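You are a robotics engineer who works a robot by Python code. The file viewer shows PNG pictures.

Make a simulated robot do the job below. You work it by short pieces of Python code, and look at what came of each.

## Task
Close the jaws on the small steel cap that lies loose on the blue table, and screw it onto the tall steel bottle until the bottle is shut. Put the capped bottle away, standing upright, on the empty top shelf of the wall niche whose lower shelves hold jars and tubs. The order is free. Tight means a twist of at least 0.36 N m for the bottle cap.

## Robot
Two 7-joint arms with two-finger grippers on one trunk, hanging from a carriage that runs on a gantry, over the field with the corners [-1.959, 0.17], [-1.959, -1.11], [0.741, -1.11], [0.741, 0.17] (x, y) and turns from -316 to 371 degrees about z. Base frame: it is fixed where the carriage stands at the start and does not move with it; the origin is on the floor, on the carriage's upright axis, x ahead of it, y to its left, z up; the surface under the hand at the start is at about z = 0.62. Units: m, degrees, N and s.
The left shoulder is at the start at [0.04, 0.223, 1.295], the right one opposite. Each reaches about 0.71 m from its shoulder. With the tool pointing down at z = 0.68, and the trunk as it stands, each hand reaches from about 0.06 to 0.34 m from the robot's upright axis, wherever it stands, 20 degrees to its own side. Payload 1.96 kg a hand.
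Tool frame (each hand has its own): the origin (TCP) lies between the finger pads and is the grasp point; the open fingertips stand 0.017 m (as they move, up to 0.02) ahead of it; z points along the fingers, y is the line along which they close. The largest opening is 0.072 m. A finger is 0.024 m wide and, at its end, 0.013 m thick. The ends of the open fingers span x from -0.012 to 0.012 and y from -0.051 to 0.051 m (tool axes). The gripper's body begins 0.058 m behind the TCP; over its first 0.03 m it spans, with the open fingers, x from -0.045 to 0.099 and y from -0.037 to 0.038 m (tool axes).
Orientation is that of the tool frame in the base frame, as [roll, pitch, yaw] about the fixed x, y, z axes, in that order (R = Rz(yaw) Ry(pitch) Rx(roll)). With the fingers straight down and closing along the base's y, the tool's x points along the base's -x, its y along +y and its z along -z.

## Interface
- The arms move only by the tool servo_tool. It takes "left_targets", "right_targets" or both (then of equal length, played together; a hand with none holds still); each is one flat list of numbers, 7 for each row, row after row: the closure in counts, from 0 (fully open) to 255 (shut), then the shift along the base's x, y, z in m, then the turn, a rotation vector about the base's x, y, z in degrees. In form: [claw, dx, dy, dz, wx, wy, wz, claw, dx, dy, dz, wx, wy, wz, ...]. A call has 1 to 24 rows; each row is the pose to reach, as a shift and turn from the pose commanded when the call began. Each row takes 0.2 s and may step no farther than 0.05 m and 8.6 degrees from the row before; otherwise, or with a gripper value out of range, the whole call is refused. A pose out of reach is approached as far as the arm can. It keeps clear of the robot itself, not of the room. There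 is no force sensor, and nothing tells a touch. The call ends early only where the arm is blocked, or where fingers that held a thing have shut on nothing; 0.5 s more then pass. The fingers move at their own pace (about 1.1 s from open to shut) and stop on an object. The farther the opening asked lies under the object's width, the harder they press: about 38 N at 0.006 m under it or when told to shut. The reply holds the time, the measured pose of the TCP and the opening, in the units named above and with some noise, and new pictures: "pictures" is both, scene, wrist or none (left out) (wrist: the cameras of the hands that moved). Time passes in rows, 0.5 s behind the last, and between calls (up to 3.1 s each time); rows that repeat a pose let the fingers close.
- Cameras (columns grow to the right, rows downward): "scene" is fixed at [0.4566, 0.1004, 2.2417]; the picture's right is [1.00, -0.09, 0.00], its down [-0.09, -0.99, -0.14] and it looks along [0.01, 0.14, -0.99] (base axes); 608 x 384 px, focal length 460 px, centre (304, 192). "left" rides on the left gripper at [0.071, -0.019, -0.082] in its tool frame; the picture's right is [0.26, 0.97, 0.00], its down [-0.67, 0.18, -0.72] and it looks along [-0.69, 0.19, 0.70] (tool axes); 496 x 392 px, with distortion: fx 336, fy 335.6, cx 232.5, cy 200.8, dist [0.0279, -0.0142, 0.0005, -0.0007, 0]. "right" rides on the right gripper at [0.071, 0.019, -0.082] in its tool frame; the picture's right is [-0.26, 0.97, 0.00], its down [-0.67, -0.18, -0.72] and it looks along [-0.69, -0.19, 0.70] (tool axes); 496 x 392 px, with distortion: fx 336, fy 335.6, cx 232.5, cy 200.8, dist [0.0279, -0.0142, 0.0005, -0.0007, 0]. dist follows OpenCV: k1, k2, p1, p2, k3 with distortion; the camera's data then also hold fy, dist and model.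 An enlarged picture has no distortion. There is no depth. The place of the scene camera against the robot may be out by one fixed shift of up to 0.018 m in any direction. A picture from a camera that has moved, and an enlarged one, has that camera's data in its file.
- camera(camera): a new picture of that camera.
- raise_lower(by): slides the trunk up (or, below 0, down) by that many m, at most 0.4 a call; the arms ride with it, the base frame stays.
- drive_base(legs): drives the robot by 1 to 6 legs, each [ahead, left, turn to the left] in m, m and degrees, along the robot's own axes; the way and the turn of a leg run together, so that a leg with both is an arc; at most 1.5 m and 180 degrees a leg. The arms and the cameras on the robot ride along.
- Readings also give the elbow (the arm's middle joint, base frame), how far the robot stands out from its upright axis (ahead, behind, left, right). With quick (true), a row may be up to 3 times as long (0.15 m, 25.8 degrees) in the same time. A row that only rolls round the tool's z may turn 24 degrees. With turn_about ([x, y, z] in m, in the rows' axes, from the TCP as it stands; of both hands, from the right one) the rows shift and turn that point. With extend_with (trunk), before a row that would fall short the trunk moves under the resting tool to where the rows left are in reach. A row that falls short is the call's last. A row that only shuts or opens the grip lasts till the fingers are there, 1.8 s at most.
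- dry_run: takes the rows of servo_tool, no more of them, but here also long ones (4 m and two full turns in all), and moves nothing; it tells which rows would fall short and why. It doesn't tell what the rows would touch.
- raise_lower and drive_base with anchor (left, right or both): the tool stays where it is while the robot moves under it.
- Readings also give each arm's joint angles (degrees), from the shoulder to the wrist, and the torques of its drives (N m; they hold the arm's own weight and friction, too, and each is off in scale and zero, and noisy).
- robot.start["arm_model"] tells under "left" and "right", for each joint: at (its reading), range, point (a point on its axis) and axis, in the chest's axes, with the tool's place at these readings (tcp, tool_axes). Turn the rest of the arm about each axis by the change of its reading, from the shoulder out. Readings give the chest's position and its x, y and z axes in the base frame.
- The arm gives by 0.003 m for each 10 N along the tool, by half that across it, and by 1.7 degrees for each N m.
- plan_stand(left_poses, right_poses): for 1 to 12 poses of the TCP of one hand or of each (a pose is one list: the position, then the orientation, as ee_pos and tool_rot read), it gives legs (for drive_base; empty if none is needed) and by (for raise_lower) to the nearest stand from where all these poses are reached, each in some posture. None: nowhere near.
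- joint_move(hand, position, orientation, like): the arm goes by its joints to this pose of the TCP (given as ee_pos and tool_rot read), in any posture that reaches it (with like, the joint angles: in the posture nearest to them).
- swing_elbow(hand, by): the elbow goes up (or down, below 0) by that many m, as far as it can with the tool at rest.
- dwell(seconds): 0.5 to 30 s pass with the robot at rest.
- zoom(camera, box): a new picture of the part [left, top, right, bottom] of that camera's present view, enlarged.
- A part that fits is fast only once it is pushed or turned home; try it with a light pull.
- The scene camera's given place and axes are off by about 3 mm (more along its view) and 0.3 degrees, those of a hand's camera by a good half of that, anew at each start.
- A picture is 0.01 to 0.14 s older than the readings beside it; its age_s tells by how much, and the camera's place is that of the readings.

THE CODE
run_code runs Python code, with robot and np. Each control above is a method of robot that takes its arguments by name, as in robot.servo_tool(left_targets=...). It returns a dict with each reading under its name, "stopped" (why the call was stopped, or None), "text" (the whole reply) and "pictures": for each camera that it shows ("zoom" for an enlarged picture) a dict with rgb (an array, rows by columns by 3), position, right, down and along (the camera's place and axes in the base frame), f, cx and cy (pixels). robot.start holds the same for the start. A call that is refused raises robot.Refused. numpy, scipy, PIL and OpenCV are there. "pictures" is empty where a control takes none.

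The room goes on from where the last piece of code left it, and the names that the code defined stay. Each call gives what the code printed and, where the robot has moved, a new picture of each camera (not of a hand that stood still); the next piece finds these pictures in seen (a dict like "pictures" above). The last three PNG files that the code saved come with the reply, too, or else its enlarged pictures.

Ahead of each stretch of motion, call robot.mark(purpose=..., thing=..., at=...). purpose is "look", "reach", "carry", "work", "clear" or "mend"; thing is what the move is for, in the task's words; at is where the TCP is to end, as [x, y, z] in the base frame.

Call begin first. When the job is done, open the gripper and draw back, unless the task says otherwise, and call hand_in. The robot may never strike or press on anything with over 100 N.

Request:
begin()

```text
The code runs in /workdir/runs/start0.
t: 0.0
left_ee_pos: [0.4177, 0.2909, 1.3853]
left_tool_rot: [-180.0, 0.0, 180.0]
left_opening: 0.0718
left_joint angles: [160.9, 4.4, -12.3, 70.3, -16.2, -90.1, 3.1]
left_joint torques: [8.6, -1.92, 0.12, -6.32, -0.01, 0.02, 0.02]
left_elbow: [0.1499, 0.2458, 1.5328]
right_ee_pos: [0.3025, -0.0703, 1.3804]
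right_tool_rot: [179.8, 0.1, 180.0]
right_opening: 0.0717
right_joint angles: [169.6, 0.3, 50.4, 86.5, 70.1, -81.3, -20.0]
right_joint torques: [6.13, 4.06, 0.85, -4.82, 0.04, 0.04, -0.07]
right_elbow: [0.1038, -0.2036, 1.548]
trunk travel left (down, up): [-0.618, 0.222]
robot x, y, heading: [-0.0009, 0.0001, -0.0]
stands out: [0.464, 0.094, 0.342, 0.286]
chest position: [0.0015, 0.0007, 1.2944]
chest axes: [[1.0, 0.0, 0.0], [0.0, 1.0, 0.0], [0.0, 0.0, 1.0]]
at 0 s; pictures: scene, right, left
```

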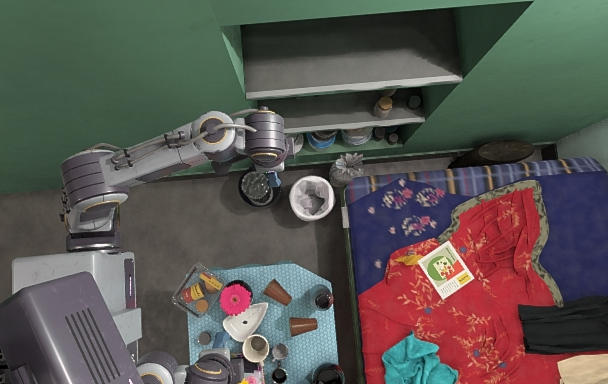

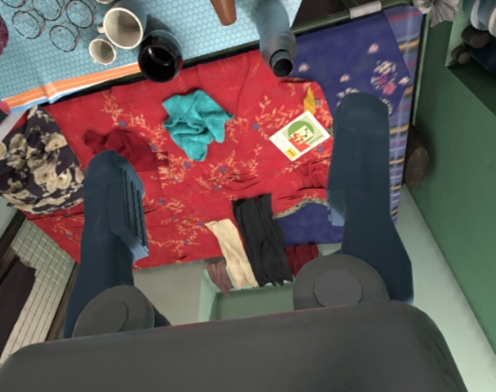

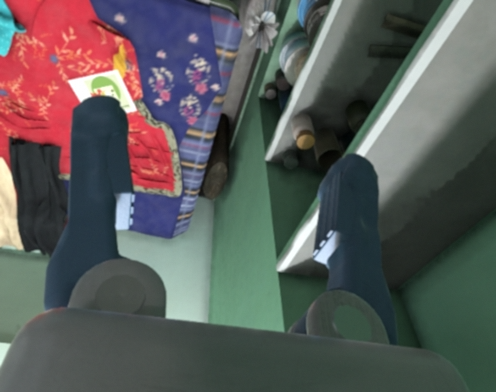

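```python
import json
s=robot.start
print(s.keys())
print(json.dumps(s['arm_model'],default=lambda o:o.tolist() if hasattr(o,'tolist') else str(o)))
for k,p in s['pictures'].items():
    print(k,{a:(b if a!='rgb' else b.shape) for a,b in p.items()})
z=robot.zoom(camera='scene',box=[160,250,360,384])
print(z['text'])
z=robot.zoom(camera='scene',box=[220,0,480,170])
z=robot.zoom(camera='right',box=[0,0,320,130])
```

```text
dict_keys(['stopped', 'text', 't', 'left_ee_pos', 'left_tool_rot', 'left_opening', 'left_joint angles', 'left_joint torques', 'left_elbow', 'right_ee_pos', 'right_tool_rot', 'right_opening', 'right_joint angles', 'right_joint torques', 'right_elbow', 'trunk travel left (down, up)', 'robot x, y, heading', 'stands out', 'chest position', 'chest axes', 'pictures', 'arm_model'])
{"left": {"at": [160.85, 4.37, -12.3, 70.29, -16.16, -90.09, 3.1], "range": [[-66.0, 170.0], [-23.0, 147.0], [-147.0, 147.0], [2.0, 144.0], [-84.0, 84.0], [-115.0, 115.0], [-172.0, 172.0]], "point": [[0.04, 0.1579, 0.0], [0.04, 0.2227, 0.0], [0.0656, 0.2286, 0.0737], [0.1507, 0.2484, 0.2362], [0.3494, 0.2945, 0.2642], [0.4187, 0.2907, 0.2643], [0.4187, 0.2907, 0.2093]], "axis": [[0.0, -1.0, 0.0], [-0.9447, 0.0, 0.328], [-0.3271, -0.0762, -0.9419], [-0.2258, 0.9742, -0.0004], [-0.0016, 0.0001, 1.0], [-0.0542, -0.9985, 0.0], [0.0, 0.0, 1.0]], "slides": [false, false, false, false, false, false, false], "tcp": [0.4187, 0.2907, 0.0913], "tool_axes": [[-1.0, 0.0001, 0.0], [0.0001, 1.0, 0.0], [0.0, 0.0, -1.0]]}, "right": {"at": [169.6, 0.27, 50.39, 86.46, 70.07, -81.35, -19.97], "range": [[-66.0, 170.0], [-23.0, 147.0], [-147.0, 147.0], [2.0, 144.0], [-84.0, 84.0], [-115.0, 115.0], [-172.0, 172.0]], "point": [[0.04, -0.1579, 0.0], [0.04, -0.2227, 0.0], [0.0541, -0.2231, 0.0769], [0.1045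, -0.2025, 0.2532], [0.2385, -0.0472, 0.2704], [0.303, -0.0706, 0.2599], [0.303, -0.0705, 0.2049]], "axis": [[0.0, -1.0, 0.0], [0.9836, 0.0, -0.1806], [0.1806, -0.0048, 0.9835], [-0.7572, 0.6376, 0.1421], [-0.1415, 0.0523, -0.9886], [-0.3414, -0.9399, -0.0009], [-0.0001, 0.001, -1.0]], "slides": [false, false, false, false, false, false, false], "tcp": [0.303, -0.0704, 0.0869], "tool_axes": [[-1.0, -0.0002, 0.0001], [-0.0002, 1.0, 0.001], [-0.0001, 0.001, -1.0]]}}
scene {'position': array([0.4566, 0.1004, 2.2417]), 'right': array([ 0.9961, -0.0888,  0.    ]), 'down': array([-0.088 , -0.9867, -0.137 ]), 'along': array([ 0.0122,  0.1365, -0.9906]), 'f': 460.5, 'cx': 304.0, 'cy': 192.0, 'age_s': 0.046, 'rgb': (384, 608, 3)}
right {'position': array([ 0.2319, -0.0515,  1.4632]), 'right': array([ 2.607e-01,  9.654e-01, -5.000e-04]), 'down': array([ 0.6743, -0.1819,  0.7157]), 'along': array([ 0.6909, -0.1869, -0.6985]), 'f': 336.0, 'cx': 232.5, 'cy': 200.8, 'fy': 335.6, 'dist': array([ 0.0279, -0.0142,  0.0005, -0.0007,  0.    ]), 'model': 'radial', 'age_s': 0.03, 'rgb': (392, 496, 3)}
left {'position': array([0.3478, 0.271 , 1.4682]), 'right': array([-0.2617,  0.9652,  0.    ]), 'down': array([0.6741, 0.1827, 0.7157]), 'along': array([ 0.6908,  0.1873, -0.6984]), 'f': 336.0, 'cx': 232.5, 'cy': 200.8, 'fy': 335.6, 'dist': array([ 0.0279, -0.0142,  0.0005, -0.0007,  0.    ]), 'model': 'radial', 'age_s': 0.028, 'rgb': (392, 496, 3)}
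2.87 times; it has an f, cx and cy of its own
at 0 s; pictures: 002_zoom.png, 003_zoom.png, 004_zoom.png
```

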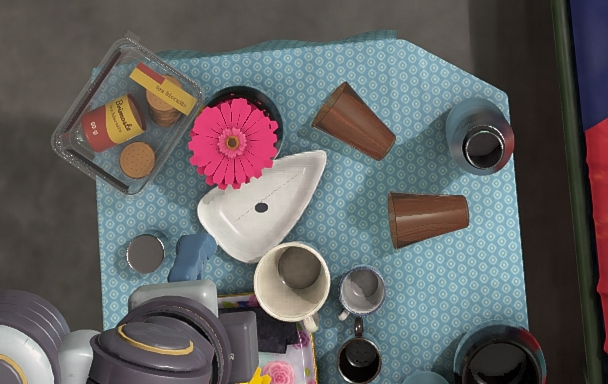

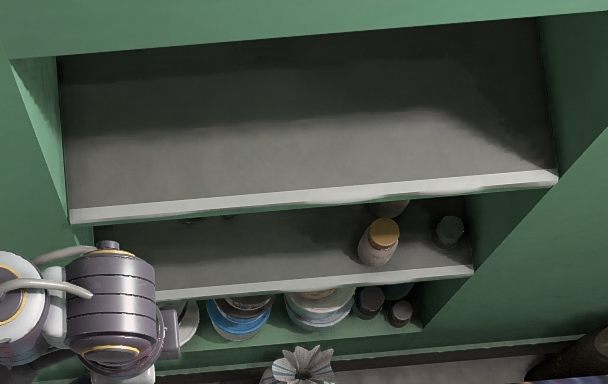

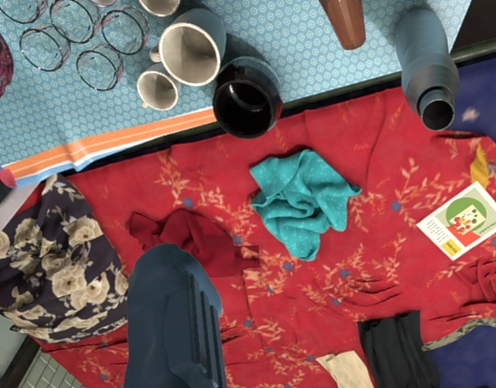

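```python
Z={}
Z['cap']=robot.zoom(camera='scene',box=[165,310,245,366])['pictures']['zoom']
Z['bot']=robot.zoom(camera='scene',box=[280,270,360,326])['pictures']['zoom']
Z['botR']=robot.zoom(camera='right',box=[220,0,330,88])['pictures']['zoom']
for k,p in Z.items():
    print(k,{a:(b if a!='rgb' else b.shape) for a,b in p.items()})
```

```text
cap {'position': array([0.4566, 0.1004, 2.2417]), 'right': array([ 0.9961, -0.0888,  0.    ]), 'down': array([-0.088 , -0.9867, -0.137 ]), 'along': array([ 0.0122,  0.1365, -0.9906]), 'f': 3157.9, 'cx': 982.9, 'cy': -809.1, 'age_s': 0.046, 'rgb': (384, 608, 3)}
bot {'position': array([0.4566, 0.1004, 2.2417]), 'right': array([ 0.9961, -0.0888,  0.    ]), 'down': array([-0.088 , -0.9867, -0.137 ]), 'along': array([ 0.0122,  0.1365, -0.9906]), 'f': 3157.9, 'cx': 194.3, 'cy': -534.9, 'age_s': 0.046, 'rgb': (384, 608, 3)}
botR {'position': array([ 0.2319, -0.0515,  1.4632]), 'right': array([ 2.607e-01,  9.654e-01, -5.000e-04]), 'down': array([ 0.6743, -0.1819,  0.7157]), 'along': array([ 0.6909, -0.1869, -0.6985]), 'f': 1495.8, 'cx': 59.4, 'cy': 888.6, 'age_s': 0.03, 'rgb': (388, 496, 3)}
at 0 s; pictures: 005_zoom.png, 006_zoom.png, 007_zoom.png
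```

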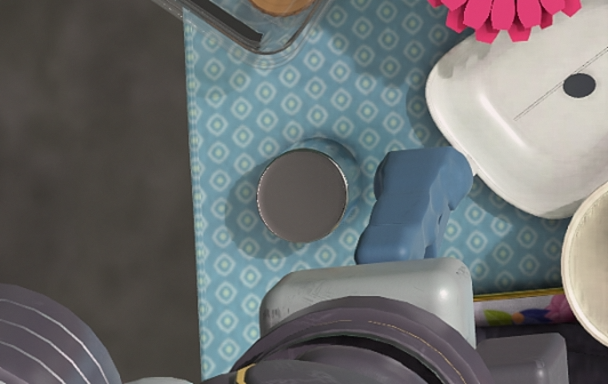

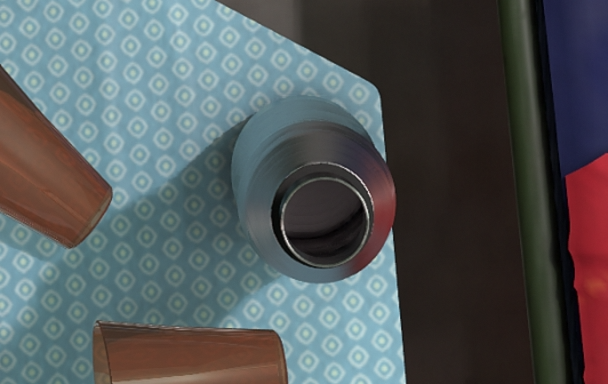

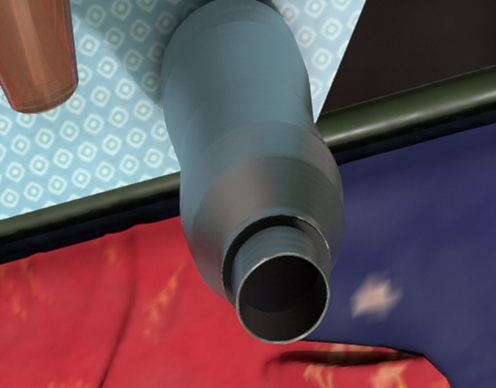

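```python
import cv2
from scipy.spatial.transform import Rotation as Rot
from PIL import Image
np.set_printoptions(precision=4,suppress=True,linewidth=160)
def ray(p,u,v):
    if 'dist' in p:
        K=np.array([[p['f'],0,p['cx']],[0,p.get('fy',p['f']),p['cy']],[0,0,1]])
        x,y=cv2.undistortPoints(np.array([[[u,v]]],float),K,np.array(p['dist']))[0,0]
    else:
        x=(u-p['cx'])/p['f'];y=(v-p['cy'])/p['f']
    d=np.array(p['along'])+x*np.array(p['right'])+y*np.array(p['down'])
    return np.array(p['position']),d/np.linalg.norm(d)
def proj(p,X):
    X=np.atleast_2d(X)-np.array(p['position'])
    c=np.stack([X@p['right'],X@p['down'],X@p['along']],1)
    if 'dist' in p:
        K=np.array([[p['f'],0,p['cx']],[0,p.get('fy',p['f']),p['cy']],[0,0,1]])
        return cv2.projectPoints(c,np.zeros(3),np.zeros(3),K,np.array(p['dist']))[0][:,0]
    return np.stack([p['cx']+p['f']*c[:,0]/c[:,2],p['cy']+p['f']*c[:,1]/c[:,2]],1)
def onz(p,u,v,z):
    o,d=ray(p,u,v);return o+d*(z-o[2])/d[2]
def tri(*rs):
    A=np.zeros((3,3));b=np.zeros(3)
    for o,d in rs:
        M=np.eye(3)-np.outer(d,d);A+=M;b+=M@o
    X=np.linalg.solve(A,b)
    return X,[round(float(np.linalg.norm(np.cross(X-o,d))),4) for o,d in rs]
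print(tri(ray(Z['bot'],326,222),ray(Z['botR'],283,298)))
S0=s['pictures']
print('cap',onz(Z['cap'],302,196,0.645), 91/3157.9*np.dot(onz(Z['cap'],302,196,0.645)-Z['cap']['position'],Z['cap']['along']))
print('bot base',onz(Z['bot'],305,166,0.62))
# table corner / cup
print('cup end',tri(ray(Z['bot'],285,362),ray(Z['botR'],45,103)))
Z['shL']=robot.zoom(camera='left',box=[240,120,440,320])['pictures']['zoom']
Z['shS']=robot.zoom(camera='scene',box=[380,0,560,130])['pictures']['zoom']
Z['shS2']=robot.zoom(camera='scene',box=[190,0,370,130])['pictures']['zoom']
```

```text
(array([ 0.4993, -0.0352,  0.8977]), [0.0006, 0.0006])
cap [ 0.1006 -0.1442  0.645 ] 0.04449188447047682
bot base [ 0.5004 -0.0356  0.62  ]
cup end (array([ 0.4811, -0.1254,  0.6614]), [0.0012, 0.0012])
at 0 s; pictures: 008_zoom.png, 009_zoom.png, 010_zoom.png
```

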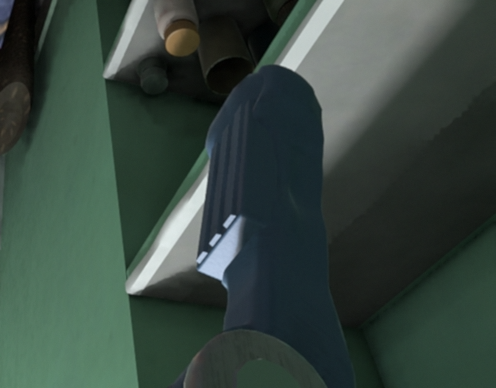

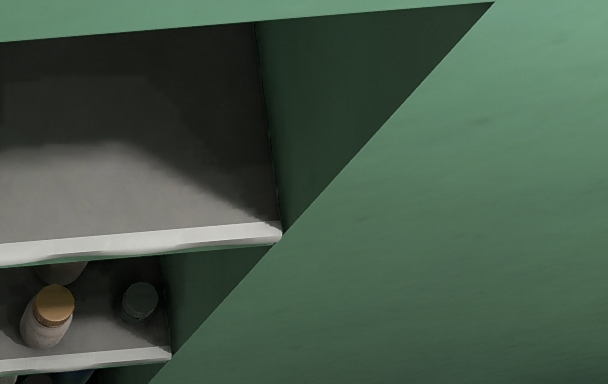

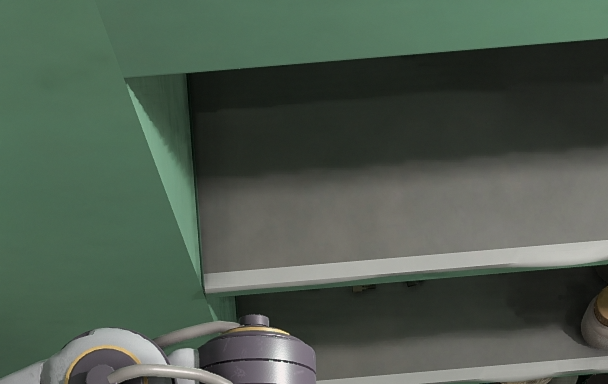

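```python
print('top shelf front right', tri(ray(Z['shS'],282,238),ray(Z['shL'],127,292)))
print('top shelf strip back right', tri(ray(Z['shS'],280,221),ray(Z['shL'],141,293)))
print('2nd shelf front right', tri(ray(Z['shS'],171,358),ray(Z['shL'],104,77)))
print('jar lid', tri(ray(Z['shS'],55,301),ray(Z['shL'],182,42)))
def ony(p,u,v,y):
    o,d=ray(p,u,v);return o+d*(y-o[1])/d[1]
def onx(p,u,v,x):
    o,d=ray(p,u,v);return o+d*(x-o[0])/d[0]
X,_=tri(ray(Z['shS'],282,238),ray(Z['shL'],127,292))
print('left front',onz(Z['shS2'],205,293,X[2]))
print('top right',ony(Z['shS'],494,2,X[1]))
print('top left',ony(Z['shS2'],125,77,X[1]))
print('back corner',onz(Z['shL'],363,328,X[2]))
for uv in [(188,272),(190,370),(293,263),(331,282),(338,370)]:
    print(uv,onz(S0['scene'],*uv,0.62))
for n,uv,z in [('cupA',(266,290),.66),('cupA',(275,279),.66),('cupA',(292,298),.65),('cupA',(286,305),.65),('cupB',(290,318),.66),('cupB',(291,336),.66),('cupB',(317,319),.65),('cupB',(317,329),.65),('flower',(236,300),.8),('mug',(256,348),.72),('box',(199,318),.68),('box',(172,298),.68),('box',(225,283),.68),('dish',(223,324),.65),('black',(329,378),.75)]:
    print(n,onz(S0['scene'],*uv,z))
```

```text
top shelf front right (array([0.9146, 0.5212, 1.0763]), [0.0012, 0.0012])
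top shelf strip back right (array([0.9158, 0.5381, 1.074 ]), [0.0014, 0.0014])
2nd shelf front right (array([0.9108, 0.5201, 0.709 ]), [0.001, 0.001])
jar lid (array([0.7651, 0.5679, 0.8005]), [0.0016, 0.0016])
left front [0.3423 0.5196 1.0763]
top right [0.915  0.5212 1.4591]
top left [0.3415 0.5212 1.4626]
back corner [0.9144 0.8176 1.0763]
(188, 272) [0.0505 0.0803 0.62  ]
(190, 370) [ 0.0395 -0.246   0.62  ]
(293, 263) [0.4163 0.0787 0.62  ]
(331, 282) [0.5417 0.0023 0.62  ]
(338, 370) [ 0.537  -0.2904  0.62  ]
cupA [ 0.319  -0.0022  0.66  ]
cupA [0.3521 0.0314 0.66  ]
cupA [ 0.4036 -0.0371  0.65  ]
cupA [ 0.3815 -0.0583  0.65  ]
cupB [ 0.3917 -0.1008  0.66  ]
cupB [ 0.3901 -0.1591  0.66  ]
cupB [ 0.4814 -0.1134  0.65  ]
cupB [ 0.4784 -0.1458  0.65  ]
flower [ 0.2374 -0.0149  0.8   ]
mug [ 0.2784 -0.1762  0.72  ]
box [ 0.0935 -0.0716  0.68  ]
box [0.008  0.0008 0.68  ]
box [0.1864 0.034  0.68  ]
dish [ 0.1657 -0.1016  0.65  ]
black [ 0.5004 -0.2802  0.75  ]
at 0 s; pictures: none, as the robot has not moved
```

```python
Z['botR2']=robot.zoom(camera='right',box=[232,0,322,80])['pictures']['zoom']
Z['bot2']=robot.zoom(camera='scene',box=[296,278,348,316])['pictures']['zoom']
def save(p,name,sc=2,pts=None,gam=1.0,crop=None):
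    im=p['rgb'].astype(float)/255
    im=(im**gam*255).astype(np.uint8)
    im=cv2.resize(im,None,fx=sc,fy=sc,interpolation=cv2.INTER_CUBIC)
    if pts is not None:
        for P in pts:
            uv=(proj(p,P)+0.5)*sc-0.5
            for u,v in uv:
                if abs(u)<1e4 and abs(v)<1e4: cv2.circle(im,(int(round(u)),int(round(v))),1,(255,255,0),-1)
    if crop is not None:
        im=im[crop[1]*sc:crop[3]*sc,crop[0]*sc:crop[2]*sc]
    Image.fromarray(im).save(name)
def circ(c,r,n=48):
    t=np.linspace(0,2*np.pi,n,endpoint=False)
    return np.array(c)+np.stack([r*np.cos(t),r*np.sin(t),0*t],1)
save(Z['botR2'],'a.png',2,gam=0.7)
save(Z['bot2'],'b.png',2,gam=0.7)
```

```text
at 0 s; pictures: a.png, b.png
```

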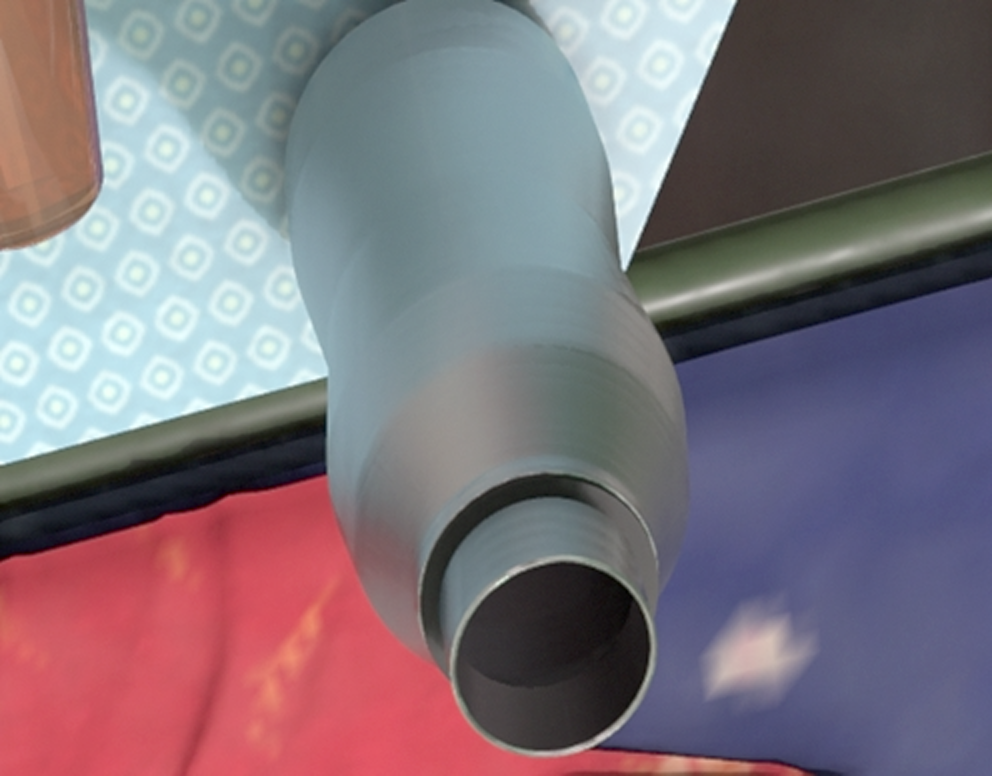

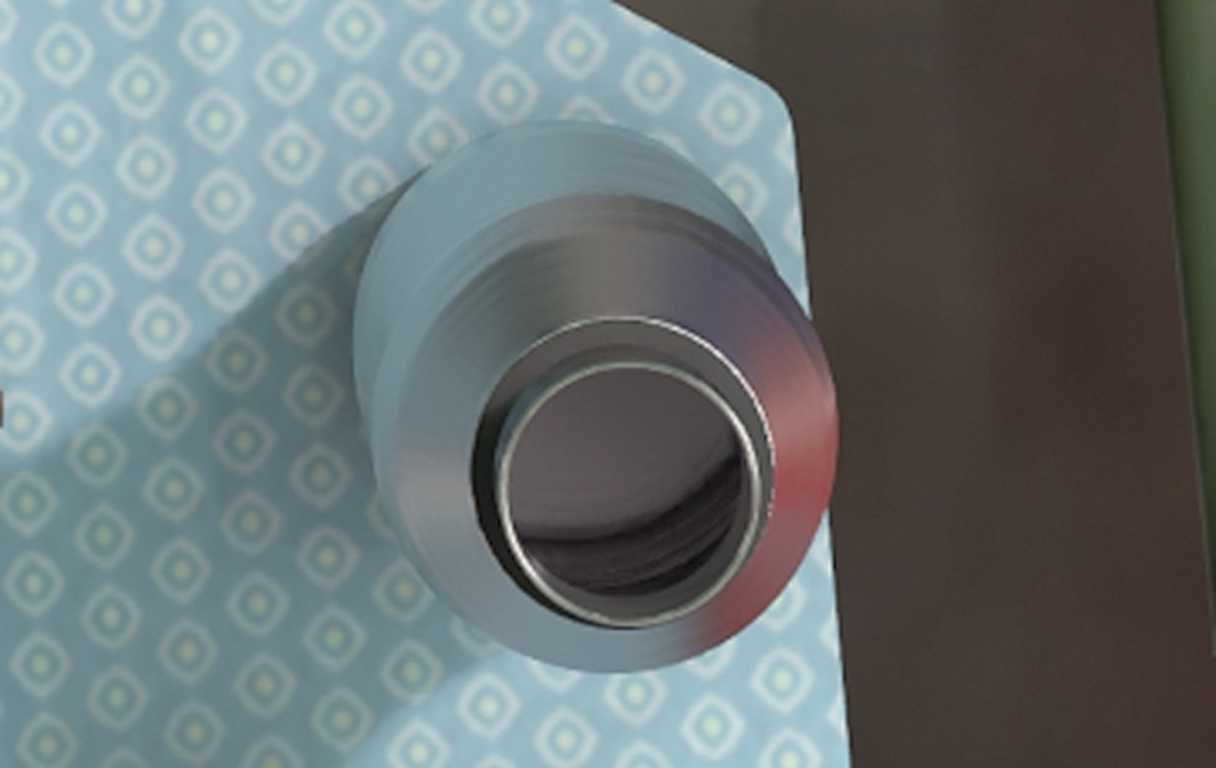

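```python
from scipy.optimize import least_squares
def fitcirc(obs,x0,fixed={}):
    # obs: list of (p,[(u,v)...]); params x,y,z,r
    names=['x','y','z','r'];free=[i for i,n in enumerate(names) if n not in fixed]
    def full(q):
        v=np.array([fixed.get(n,0.) for n in names],float);v[free]=q;return v
    def res(q):
        v=full(q);o=[]
        for p,pts in obs:
            for u,w in pts:
                o.append(np.linalg.norm(onz(p,u,w,v[2])[:2]-v[:2])-v[3])
        return np.array(o)*1000
    r=least_squares(res,np.array(x0,float)[free]);return full(r.x),np.std(r.fun)
h=lambda L:[((u+.5)/2-.5,(v+.5)/2-.5) for u,v in L]
mR=h([(451,665),(560,557),(656,645),(548,756),(478,594),(628,581),(628,720),(478,730)])
mS=h([(496,493),(628,361),(760,493),(628,627),(535,399),(722,400),(722,588),(535,588)])
v,e=fitcirc([(Z['botR2'],mR),(Z['bot2'],mS)],[.5,-.035,.9,.018]);print('mouth',v,e);B=v.copy()
lR=h([(420,595),(550,473),(657,560),(455,515),(625,498)])
lS=h([(471,472),(622,317),(775,470),(515,362),(730,362),(517,582)])
print('ledge',fitcirc([(Z['botR2'],lR),(Z['bot2'],lS)],[.5,-.035,.88,.021],{'x':B[0],'y':B[1]}))
def axr(p,u,v,c):
    o,d=ray(p,u,v);t=np.dot(c[:2]-o[:2],d[:2])/np.dot(d[:2],d[:2]);X=o+t*d;return X[2],np.linalg.norm(X[:2]-c[:2])
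for uv in h([(287,170),(290,230),(300,290),(315,340),(327,380),(327,440),(330,500),(345,560)]):print('L',np.array(axr(Z['botR2'],*uv,B)))
for uv in h([(590,100),(608,170),(616,230),(624,275),(645,312),(670,355),(686,430),(690,490)]):print('R',np.array(axr(Z['botR2'],*uv,B)))
print('shoulder',fitcirc([(Z['bot2'],h([(839,440),(610,673),(772,604),(447,606),(800,310),(610,200)])),(Z['botR2'],h([(530,343),(420,385),(640,372)]))],[.5,-.035,.82,.033],{'x':B[0],'y':B[1]}))
print('base',fitcirc([(Z['bot2'],h([(353,340),(570,119),(420,176),(730,190)])),(Z['botR2'],h([(288,150),(330,48),(400,3),(540,28)]))],[.5,-.035,.64,.035],{'x':B[0],'y':B[1]}))
# envelope
rs=[ray(Z['botR2'],*uv) for uv in h([(287,170),(290,230),(300,290),(315,340),(327,380),(327,440),(330,500),(345,560),(375,615),(590,100),(608,170),(616,230),(624,275),(645,312),(670,355),(686,430),(690,490),(675,565)])]
for z in np.arange(.62,.89,.01):
    d=[np.linalg.norm((o+dd*(z-o[2])/dd[2])[:2]-B[:2]) for o,dd in rs]
    print(round(z,2),round(min(d[:9])+min(d[9:]),4))
```

```text
mouth [ 0.4987 -0.0352  0.8997  0.0182] 0.4417142936336791
ledge (array([ 0.4987, -0.0352,  0.874 ,  0.0218]), np.float64(0.4000639002675991))
L [0.6245 0.0335]
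L [0.6645 0.0347]
L [0.702  0.0343]
L [0.7316 0.0326]
L [0.7541 0.0314]
L [0.7852 0.0331]
L [0.8145 0.0341]
L [0.8425 0.0329]
R [0.6516 0.0364]
R [0.6959 0.0352]
R [0.7287 0.0328]
R [0.7527 0.0315]
R [0.7756 0.0331]
R [0.801  0.0349]
R [0.8354 0.0333]
R [0.8593 0.0307]
shoulder (array([ 0.4987, -0.0352,  0.8426,  0.0332]), np.float64(1.3857428553837463))
base (array([ 0.4987, -0.0352,  0.6485,  0.0362]), np.float64(0.7050870029133173))
0.62 0.0713
0.63 0.0706
0.64 0.0704
0.65 0.0708
0.66 0.0712
0.67 0.071
0.68 0.0707
0.69 0.0698
0.7 0.0687
0.71 0.0671
0.72 0.0659
0.73 0.0653
0.74 0.0637
0.75 0.0629
0.76 0.0631
0.77 0.0641
0.78 0.066
0.79 0.0667
0.8 0.068
0.81 0.0692
0.82 0.0682
0.83 0.0666
0.84 0.063
0.85 0.0589
0.86 0.0559
0.87 0.0542
0.88 0.0539
at 0 s; pictures: none, as the robot has not moved
```

```python
Z['trunk']=robot.zoom(camera='scene',box=[0,200,280,384])['pictures']['zoom']
save(Z['trunk'],'a.png',2,gam=0.7)
save(S0['right'],'b.png',2,gam=0.7)
save(S0['scene'],'c.png',2,gam=0.7)
AM=s['arm_model']
def fk(hand,q,all=False):
    m=AM[hand];R=np.eye(3);t=np.zeros(3);pts=[]
    for i in range(7):
        a=np.array(m['axis'][i],float);a/=np.linalg.norm(a);p=np.array(m['point'][i])
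        pts.append(R@p+t)
        Ri=Rot.from_rotvec(a*np.radians(q[i]-m['at'][i])).as_matrix()
        t=R@(p-Ri@p)+t;R=R@Ri
    P=R@np.array(m['tcp'])+t;T=R@np.array(m['tool_axes']).T
    return (P,T,np.array(pts)) if all else (P,T)
for hnd in ['left','right']:
    print(hnd,*fk(hnd,np.zeros(7),True),sep='\n')
print(robot.dry_run(right_targets=[0,0.1-0.3025,-0.144+0.0703,0.645-1.3804,0,0,0])['text'])
```

```text
left
[ 0.04    0.2227 -0.7071]
[[-1.      0.0001  0.    ]
 [ 0.0001  1.      0.0001]
 [-0.      0.0001 -1.    ]]
[[ 0.04    0.1579  0.    ]
 [ 0.04    0.2227  0.    ]
 [ 0.04    0.2226 -0.0782]
 [ 0.0123  0.2227 -0.2606]
 [ 0.04    0.2227 -0.4647]
 [ 0.04    0.2226 -0.5341]
 [ 0.04    0.2227 -0.5891]]
right
[ 0.0399 -0.2227 -0.7069]
[[-1.     -0.     -0.0001]
 [-0.      1.     -0.    ]
 [ 0.0001 -0.     -1.    ]]
[[ 0.04   -0.1579  0.    ]
 [ 0.04   -0.2227  0.    ]
 [ 0.04   -0.2227 -0.0782]
 [ 0.0121 -0.2227 -0.2606]
 [ 0.04   -0.2227 -0.4645]
 [ 0.0399 -0.2227 -0.5339]
 [ 0.0399 -0.2227 -0.5889]]
every row is in reach
at 0 s; pictures: scene, a.png, b.png, c.png
```

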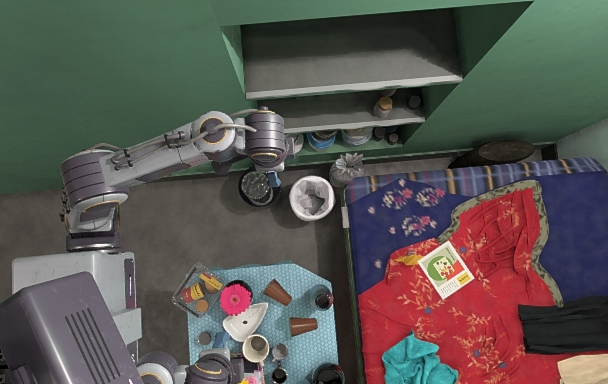

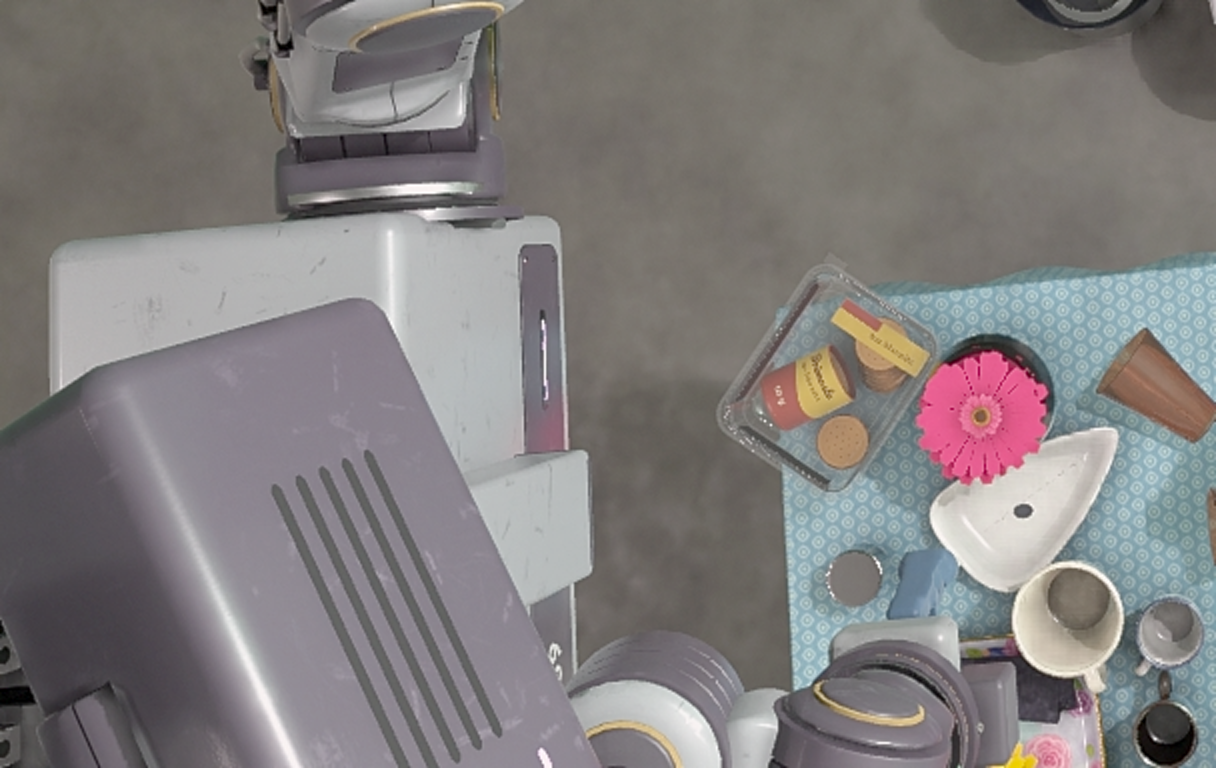

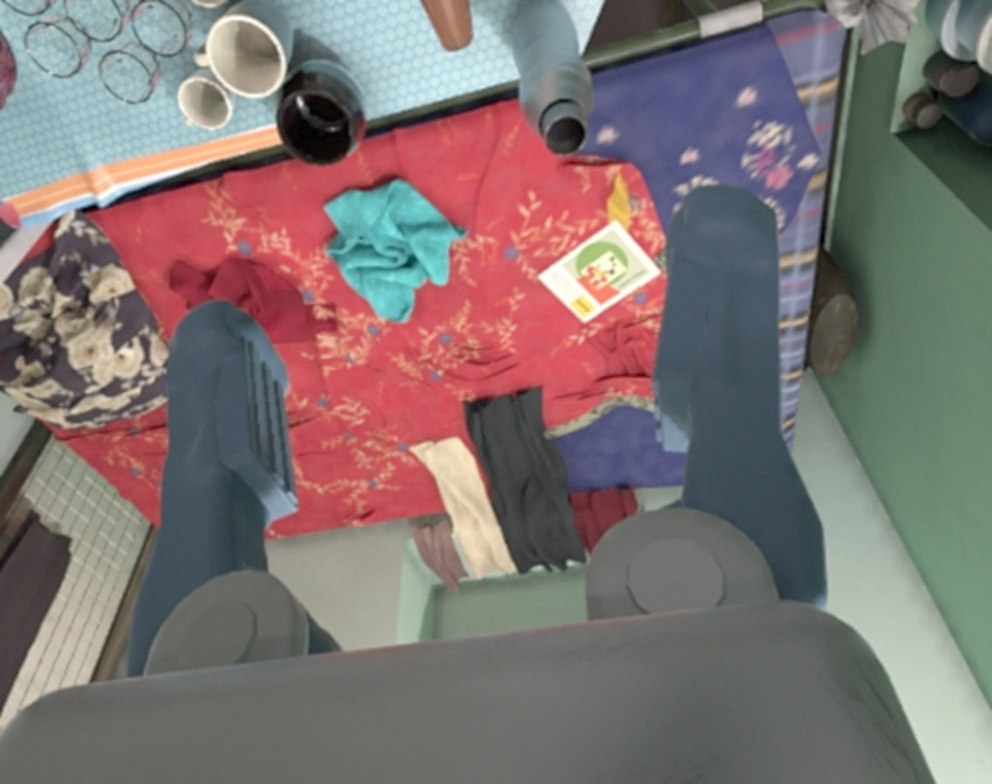

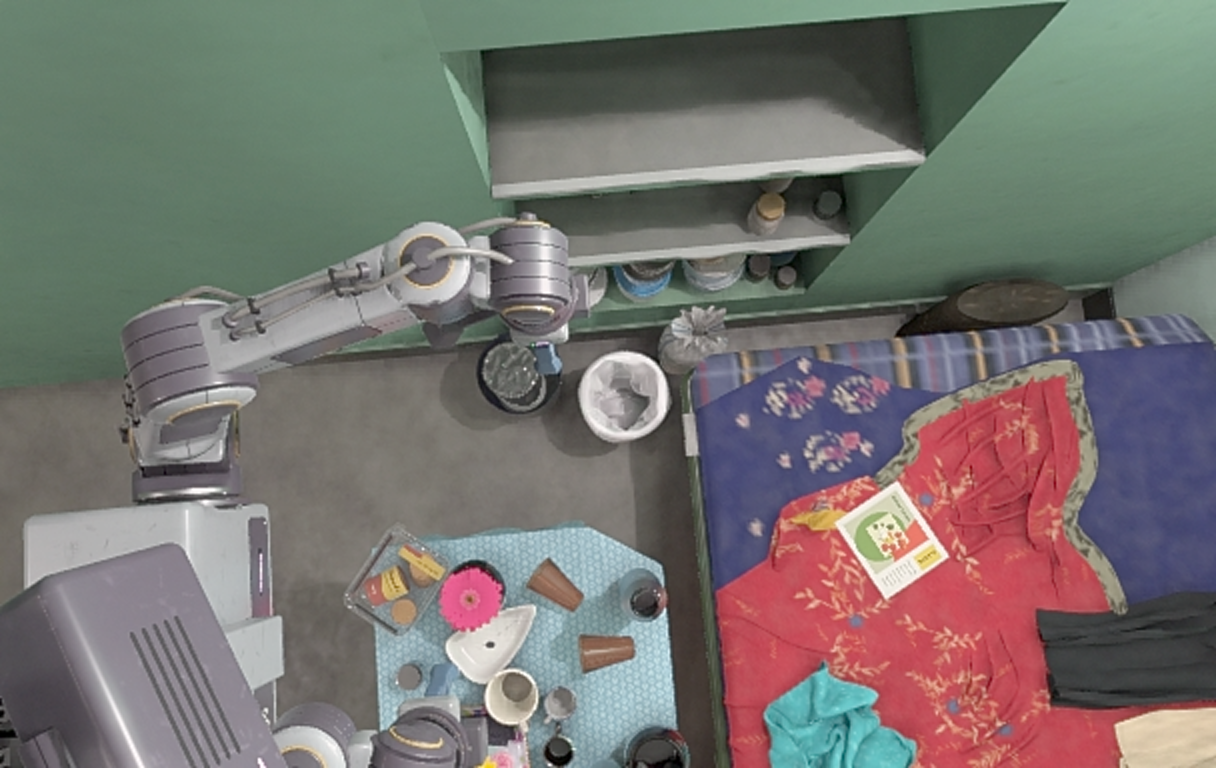

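```python
z=robot.zoom(camera='scene',box=[200,320,300,384])
def ik(hand,P,T,chest,heading=0,q0=None,w=0.002):
    Rz=Rot.from_euler('z',heading,degrees=True).as_matrix()
    Pl=Rz.T@(np.array(P)-np.array(chest));Tl=Rz.T@T
    rg=np.array(AM[hand]['range']);q0=np.clip(np.array(q0,float),rg[:,0]+.1,rg[:,1]-.1)
    def res(q):
        p,t=fk(hand,q)
        return np.r_[(p-Pl)*1000,np.degrees(Rot.from_matrix(t@Tl.T).as_rotvec())*3,(q-q0)*w]
    r=least_squares(res,q0,bounds=(rg[:,0],rg[:,1]))
    pts=fk(hand,r.x,True)[2]@Rz.T+chest
    return r.x,np.linalg.norm(r.fun[:6]),pts
def Tdown(yaw): # yaw 0: start orientation
    return Rot.from_euler('z',yaw,degrees=True).as_matrix()@np.diag([-1.,1,-1])
def Thor(hd,up=True):
    a=np.array([np.cos(np.radians(hd)),np.sin(np.radians(hd)),0]);x=np.array([0,0,1. if up else -1.])
    return np.stack([x,np.cross(a,x),a],1)
np.set_printoptions(precision=3)
for ch in [(0,0,1.094),(0.12,0,1.17)]:
    print(ch)
    q,e,p=ik('right',[.4987,-.035,.89],Tdown(0),ch,0,[60,10,0,60,0,-60,0]);print('R',q.round(0),round(e,2),p[3])
    for up in [True,False]:
      for hd in [-45,-60]:
        for q0 in [[20,20,-30,60,0,30,150],[20,20,30,60,0,30,-150],[20,10,0,60,0,0,0]]:
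            q,e,p=ik('left',[.4987,-.035,.755],Thor(hd,up),ch,0,q0);print('L',up,hd,q.round(0),round(e,2),p[3],p[4])
```

```text
(0, 0, 1.094)
R [117. -19.  15.  56.  11. -59.  14.] 0.0 [ 0.271 -0.132  1.179]
L True -45 [ 68. -19. -19.  45. -48.  61. 148.] 0.0 [0.263 0.148 0.978] [0.376 0.134 0.806]
L True -45 [  59.  -23.  -39.   31.  -18.   69. -172.] 24.97 [0.239 0.137 0.947] [0.372 0.111 0.792]
L True -45 [ 42.   9.  84.  50. -38. -11.  64.] 0.0 [0.214 0.238 0.899] [0.32  0.127 0.761]
L True -60 [ 46.  -0.  67.  21. -48. -29.  90.] 0.0 [0.221 0.196 0.906] [0.353 0.151 0.755]
L True -60 [  60.  -23.  -55.   32.  -31.   72. -172.] 4.48 [0.248 0.142 0.957] [0.398 0.131 0.816]
L True -60 [ 44.   9.  93.  42. -22. -34.  60.] 0.0 [0.221 0.235 0.905] [0.355 0.148 0.774]
L False -45 [ 70. -23. -25.  49. -40.  67. -22.] 0.0 [0.261 0.132 0.986] [0.374 0.123 0.814]
L False -45 [  43.    9.   81.   49.  -40.  -10. -114.] 0.0 [0.217 0.236 0.901] [0.32  0.128 0.76 ]
L False -45 [ 65. -12.  -6.  40. -55.  50. -47.] 0.0 [0.261 0.172 0.962] [0.372 0.147 0.791]
L False -60 [ 62. -23. -52.  34. -38.  71.   0.] 0.0 [0.252 0.141 0.963] [0.4   0.135 0.82 ]
L False -60 [  44.    9.   92.   41.  -24.  -34. -119.] 0.0 [0.222 0.234 0.906] [0.354 0.148 0.773]
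L False -60 [ 46.  -1.  67.  20. -49. -29. -88.] 0.0 [0.22  0.193 0.906] [0.353 0.15  0.754]
(0.12, 0, 1.17)
R [122. -14.  29.  94.  20. -27.  18.] 0.0 [ 0.384 -0.146  1.283]
L True -45 [ 51. -23. -30.  47. -57.  79. 134.] 0.0 [0.337 0.134 0.998] [0.402 0.131 0.803]
L True -45 [  52.  -23.    6.   61.   84.  115. -115.] 65.72 [0.332 0.118 1.002] [0.318 0.055 0.807]
L True -45 [ 26.   8.  79.  49. -53. -14.  56.] 0.0 [0.268 0.234 0.931] [0.319 0.125 0.765]
L True -60 [ 32.  -1.  45.  18. -68. -12.  95.] 0.0 [0.281 0.197 0.939] [0.366 0.166 0.754]
L True -60 [ 23. -23. -92.  23.  67.  58. -89.] 0.0 [0.26  0.146 0.94 ] [0.343 0.117 0.754]
L True -60 [ 28.  12.  86.  50. -37. -32.  53.] 0.0 [0.282 0.252 0.94 ] [0.357 0.151 0.777]
L False -45 [ 52. -23.   6.  61.  84. 115.  65.] 65.72 [0.332 0.118 1.002] [0.318 0.055 0.807]
L False -45 [  27.    7.   74.   47.  -56.  -11. -119.] 0.0 [0.273 0.23  0.934] [0.32  0.127 0.762]
L False -45 [ 43.  -9.   1.  33. -71.  48. -74.] 0.0 [0.316 0.184 0.963] [0.379 0.155 0.769]
L False -60 [ 23. -23. -92.  23.  67.  58.  91.] 0.0 [0.26  0.146 0.94 ] [0.343 0.117 0.754]
L False -60 [  29.   12.   83.   49.  -39.  -31. -124.] 0.0 [0.284 0.25  0.94 ] [0.357 0.152 0.775]
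L False -60 [ 32.  -2.  45.  17. -68. -12. -85.] 0.0 [0.28  0.196 0.938] [0.366 0.166 0.754]
at 0 s; pictures: 016_zoom.png
```

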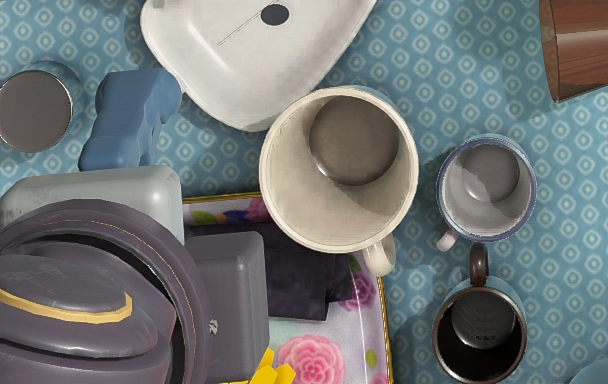

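```python
from scipy.interpolate import CubicSpline
from scipy.spatial.transform import Slerp
np.set_printoptions(precision=4)
last=s
def meas(r,hand):
    return np.array(r[hand+'_ee_pos']),Rot.from_euler('xyz',r[hand+'_tool_rot'],degrees=True).as_matrix()
def ease(n,a=0.25):
    t=np.linspace(0,1,1001);v=np.minimum(1,np.minimum(t,1-t)/a);c=np.cumsum(v);c=(c-c[0])/(c[-1]-c[0])
    return np.interp(np.arange(1,n+1)/n,t,c)
def bez(ctrl,u):
    ctrl=np.array(ctrl,float);t=np.linspace(0,1,400)[:,None];P=[np.tile(c,(400,1)) for c in ctrl]
    while len(P)>1:P=[a*(1-t)+b*t for a,b in zip(P,P[1:])]
    P=P[0];L=np.r_[0,np.cumsum(np.linalg.norm(np.diff(P,axis=0),axis=1))]
    if L[-1]<1e-9:return np.tile(ctrl[0],(len(u),1))
    return np.stack([np.interp(u*L[-1],L,P[:,i]) for i in range(3)],1)
def rows(hand,ctrl,T1,n,claw,a=0.25,r=None):
    P0,T0=meas(r or last,hand);u=ease(n,a)
    P=bez([P0]+list(ctrl),u)-P0
    w=np.degrees(Rot.from_matrix(T1@T0.T).as_rotvec()) if T1 is not None else np.zeros(3)
    return np.c_[np.full(n,claw),P,u[:,None]*w]
def fl(R):return [float(x) for x in np.array(R).ravel()]
def steps(R):
    R=np.vstack([np.zeros(7),R]);d=np.diff(R,axis=0);return np.linalg.norm(d[:,1:4],axis=1).max(),np.linalg.norm(d[:,4:],axis=1).max()
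HD=-45;aL=Thor(HD)[:,2]
preL=np.r_[B[:2],0.955]-0.09*aL
RL=rows('left',[preL],Thor(HD),22,0,0.18)
RR=rows('right',[[0.31,-0.10,1.02],[0.16,-0.135,0.94]],Tdown(0),22,0)
print(preL,steps(RL),steps(RR),RL[-1])
d=robot.dry_run(left_targets=fl(RL),right_targets=fl(RR));print(d)
```

```text
[0.435  0.0284 0.955 ] (np.float64(0.027956619337734138), np.float64(8.237266363086562)) (np.float64(0.02964879103887457), np.float64(0.013551925760310687)) [   0.        0.0173   -0.2625   -0.4303 -100.8399   41.7693  100.8399]
{'stopped': None, 'text': 'every row is in reach', 'every row is in reach': '', 'pictures': {}}
at 0 s; pictures: scene
```

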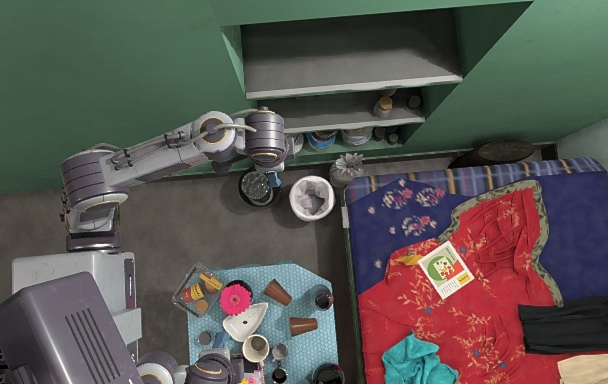

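```python
robot.mark(purpose='reach',thing='small steel cap (right hand), tall steel bottle (left hand)',at=[0.10,-0.144,0.64])
last=robot.servo_tool(left_targets=fl(RL),right_targets=fl(RR));print(last['text'])
```

```text
t: 4.9
left_ee_pos: [0.4358, 0.0279, 0.9546]
left_tool_rot: [-123.4, -89.9, -101.5]
left_opening: 0.0718
left_joint angles: [49.9, 24.1, 57.8, 72.1, -57.9, 2.5, 68.4]
left_joint torques: [8.87, -0.42, 2.96, 2.69, -2.69, -0.34, 0.01]
left_elbow: [0.2207, 0.3088, 1.1251]
right_ee_pos: [0.1608, -0.1344, 0.9414]
right_tool_rot: [179.8, 0.1, 180.0]
right_opening: 0.0717
right_joint angles: [96.3, 7.0, 41.3, 139.4, 49.8, 29.4, 28.7]
right_joint torques: [6.94, -0.19, 2.79, 2.23, -0.01, 0.09, 0.0]
right_elbow: [0.3012, -0.235, 1.3058]
left joints allow a turn about the tool's z of: [270.0, -150.0]
right joints allow a turn about the tool's z of: [140.0, -200.0]
trunk travel left (down, up): [-0.618, 0.222]
robot x, y, heading: [-0.0009, 0.0001, -0.0]
stands out: [0.484, 0.094, 0.383, 0.309]
chest position: [0.0015, 0.0008, 1.2949]
chest axes: [[1.0, 0.0, 0.0], [0.0, 1.0, 0.0001], [0.0, -0.0001, 1.0]]
at 5 s; pictures: scene, right, left
```

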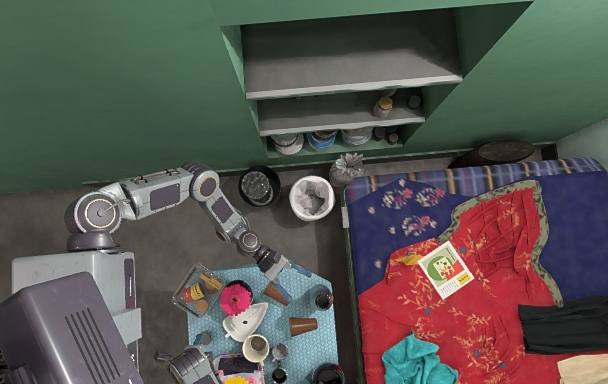

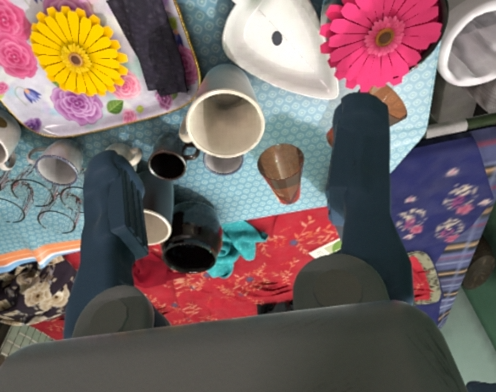

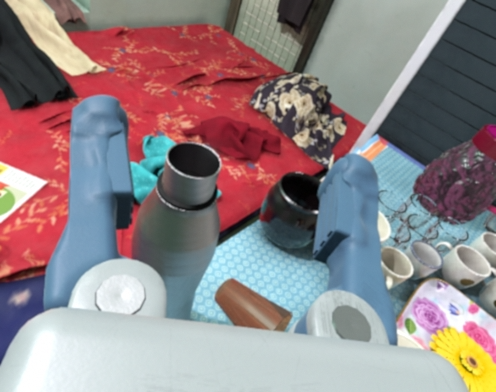

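```python
S1=dict(seen)
Z['neckL']=robot.zoom(camera='left',box=[125,130,250,229])['pictures']['zoom']
Z['cap1']=robot.zoom(camera='scene',box=[160,300,290,384])['pictures']['zoom']
Z['botL']=robot.zoom(camera='left',box=[70,135,310,325])['pictures']['zoom']
save(Z['neckL'],'a.png',2);save(Z['cap1'],'b.png',2);save(Z['botL'],'c.png',2)
print('pink',tri(ray(S1['scene'],236,299),ray(S1['right'],384,37)))
print('dish hole',tri(ray(Z['cap'],579,85),ray(S1['right'],277,38)))
```

```text
pink (array([ 0.2263, -0.0189,  0.7222]), [0.0011, 0.0011])
dish hole (array([ 0.2376, -0.1049,  0.6335]), [0.0002, 0.0002])
at 5 s; pictures: a.png, b.png, c.png
```

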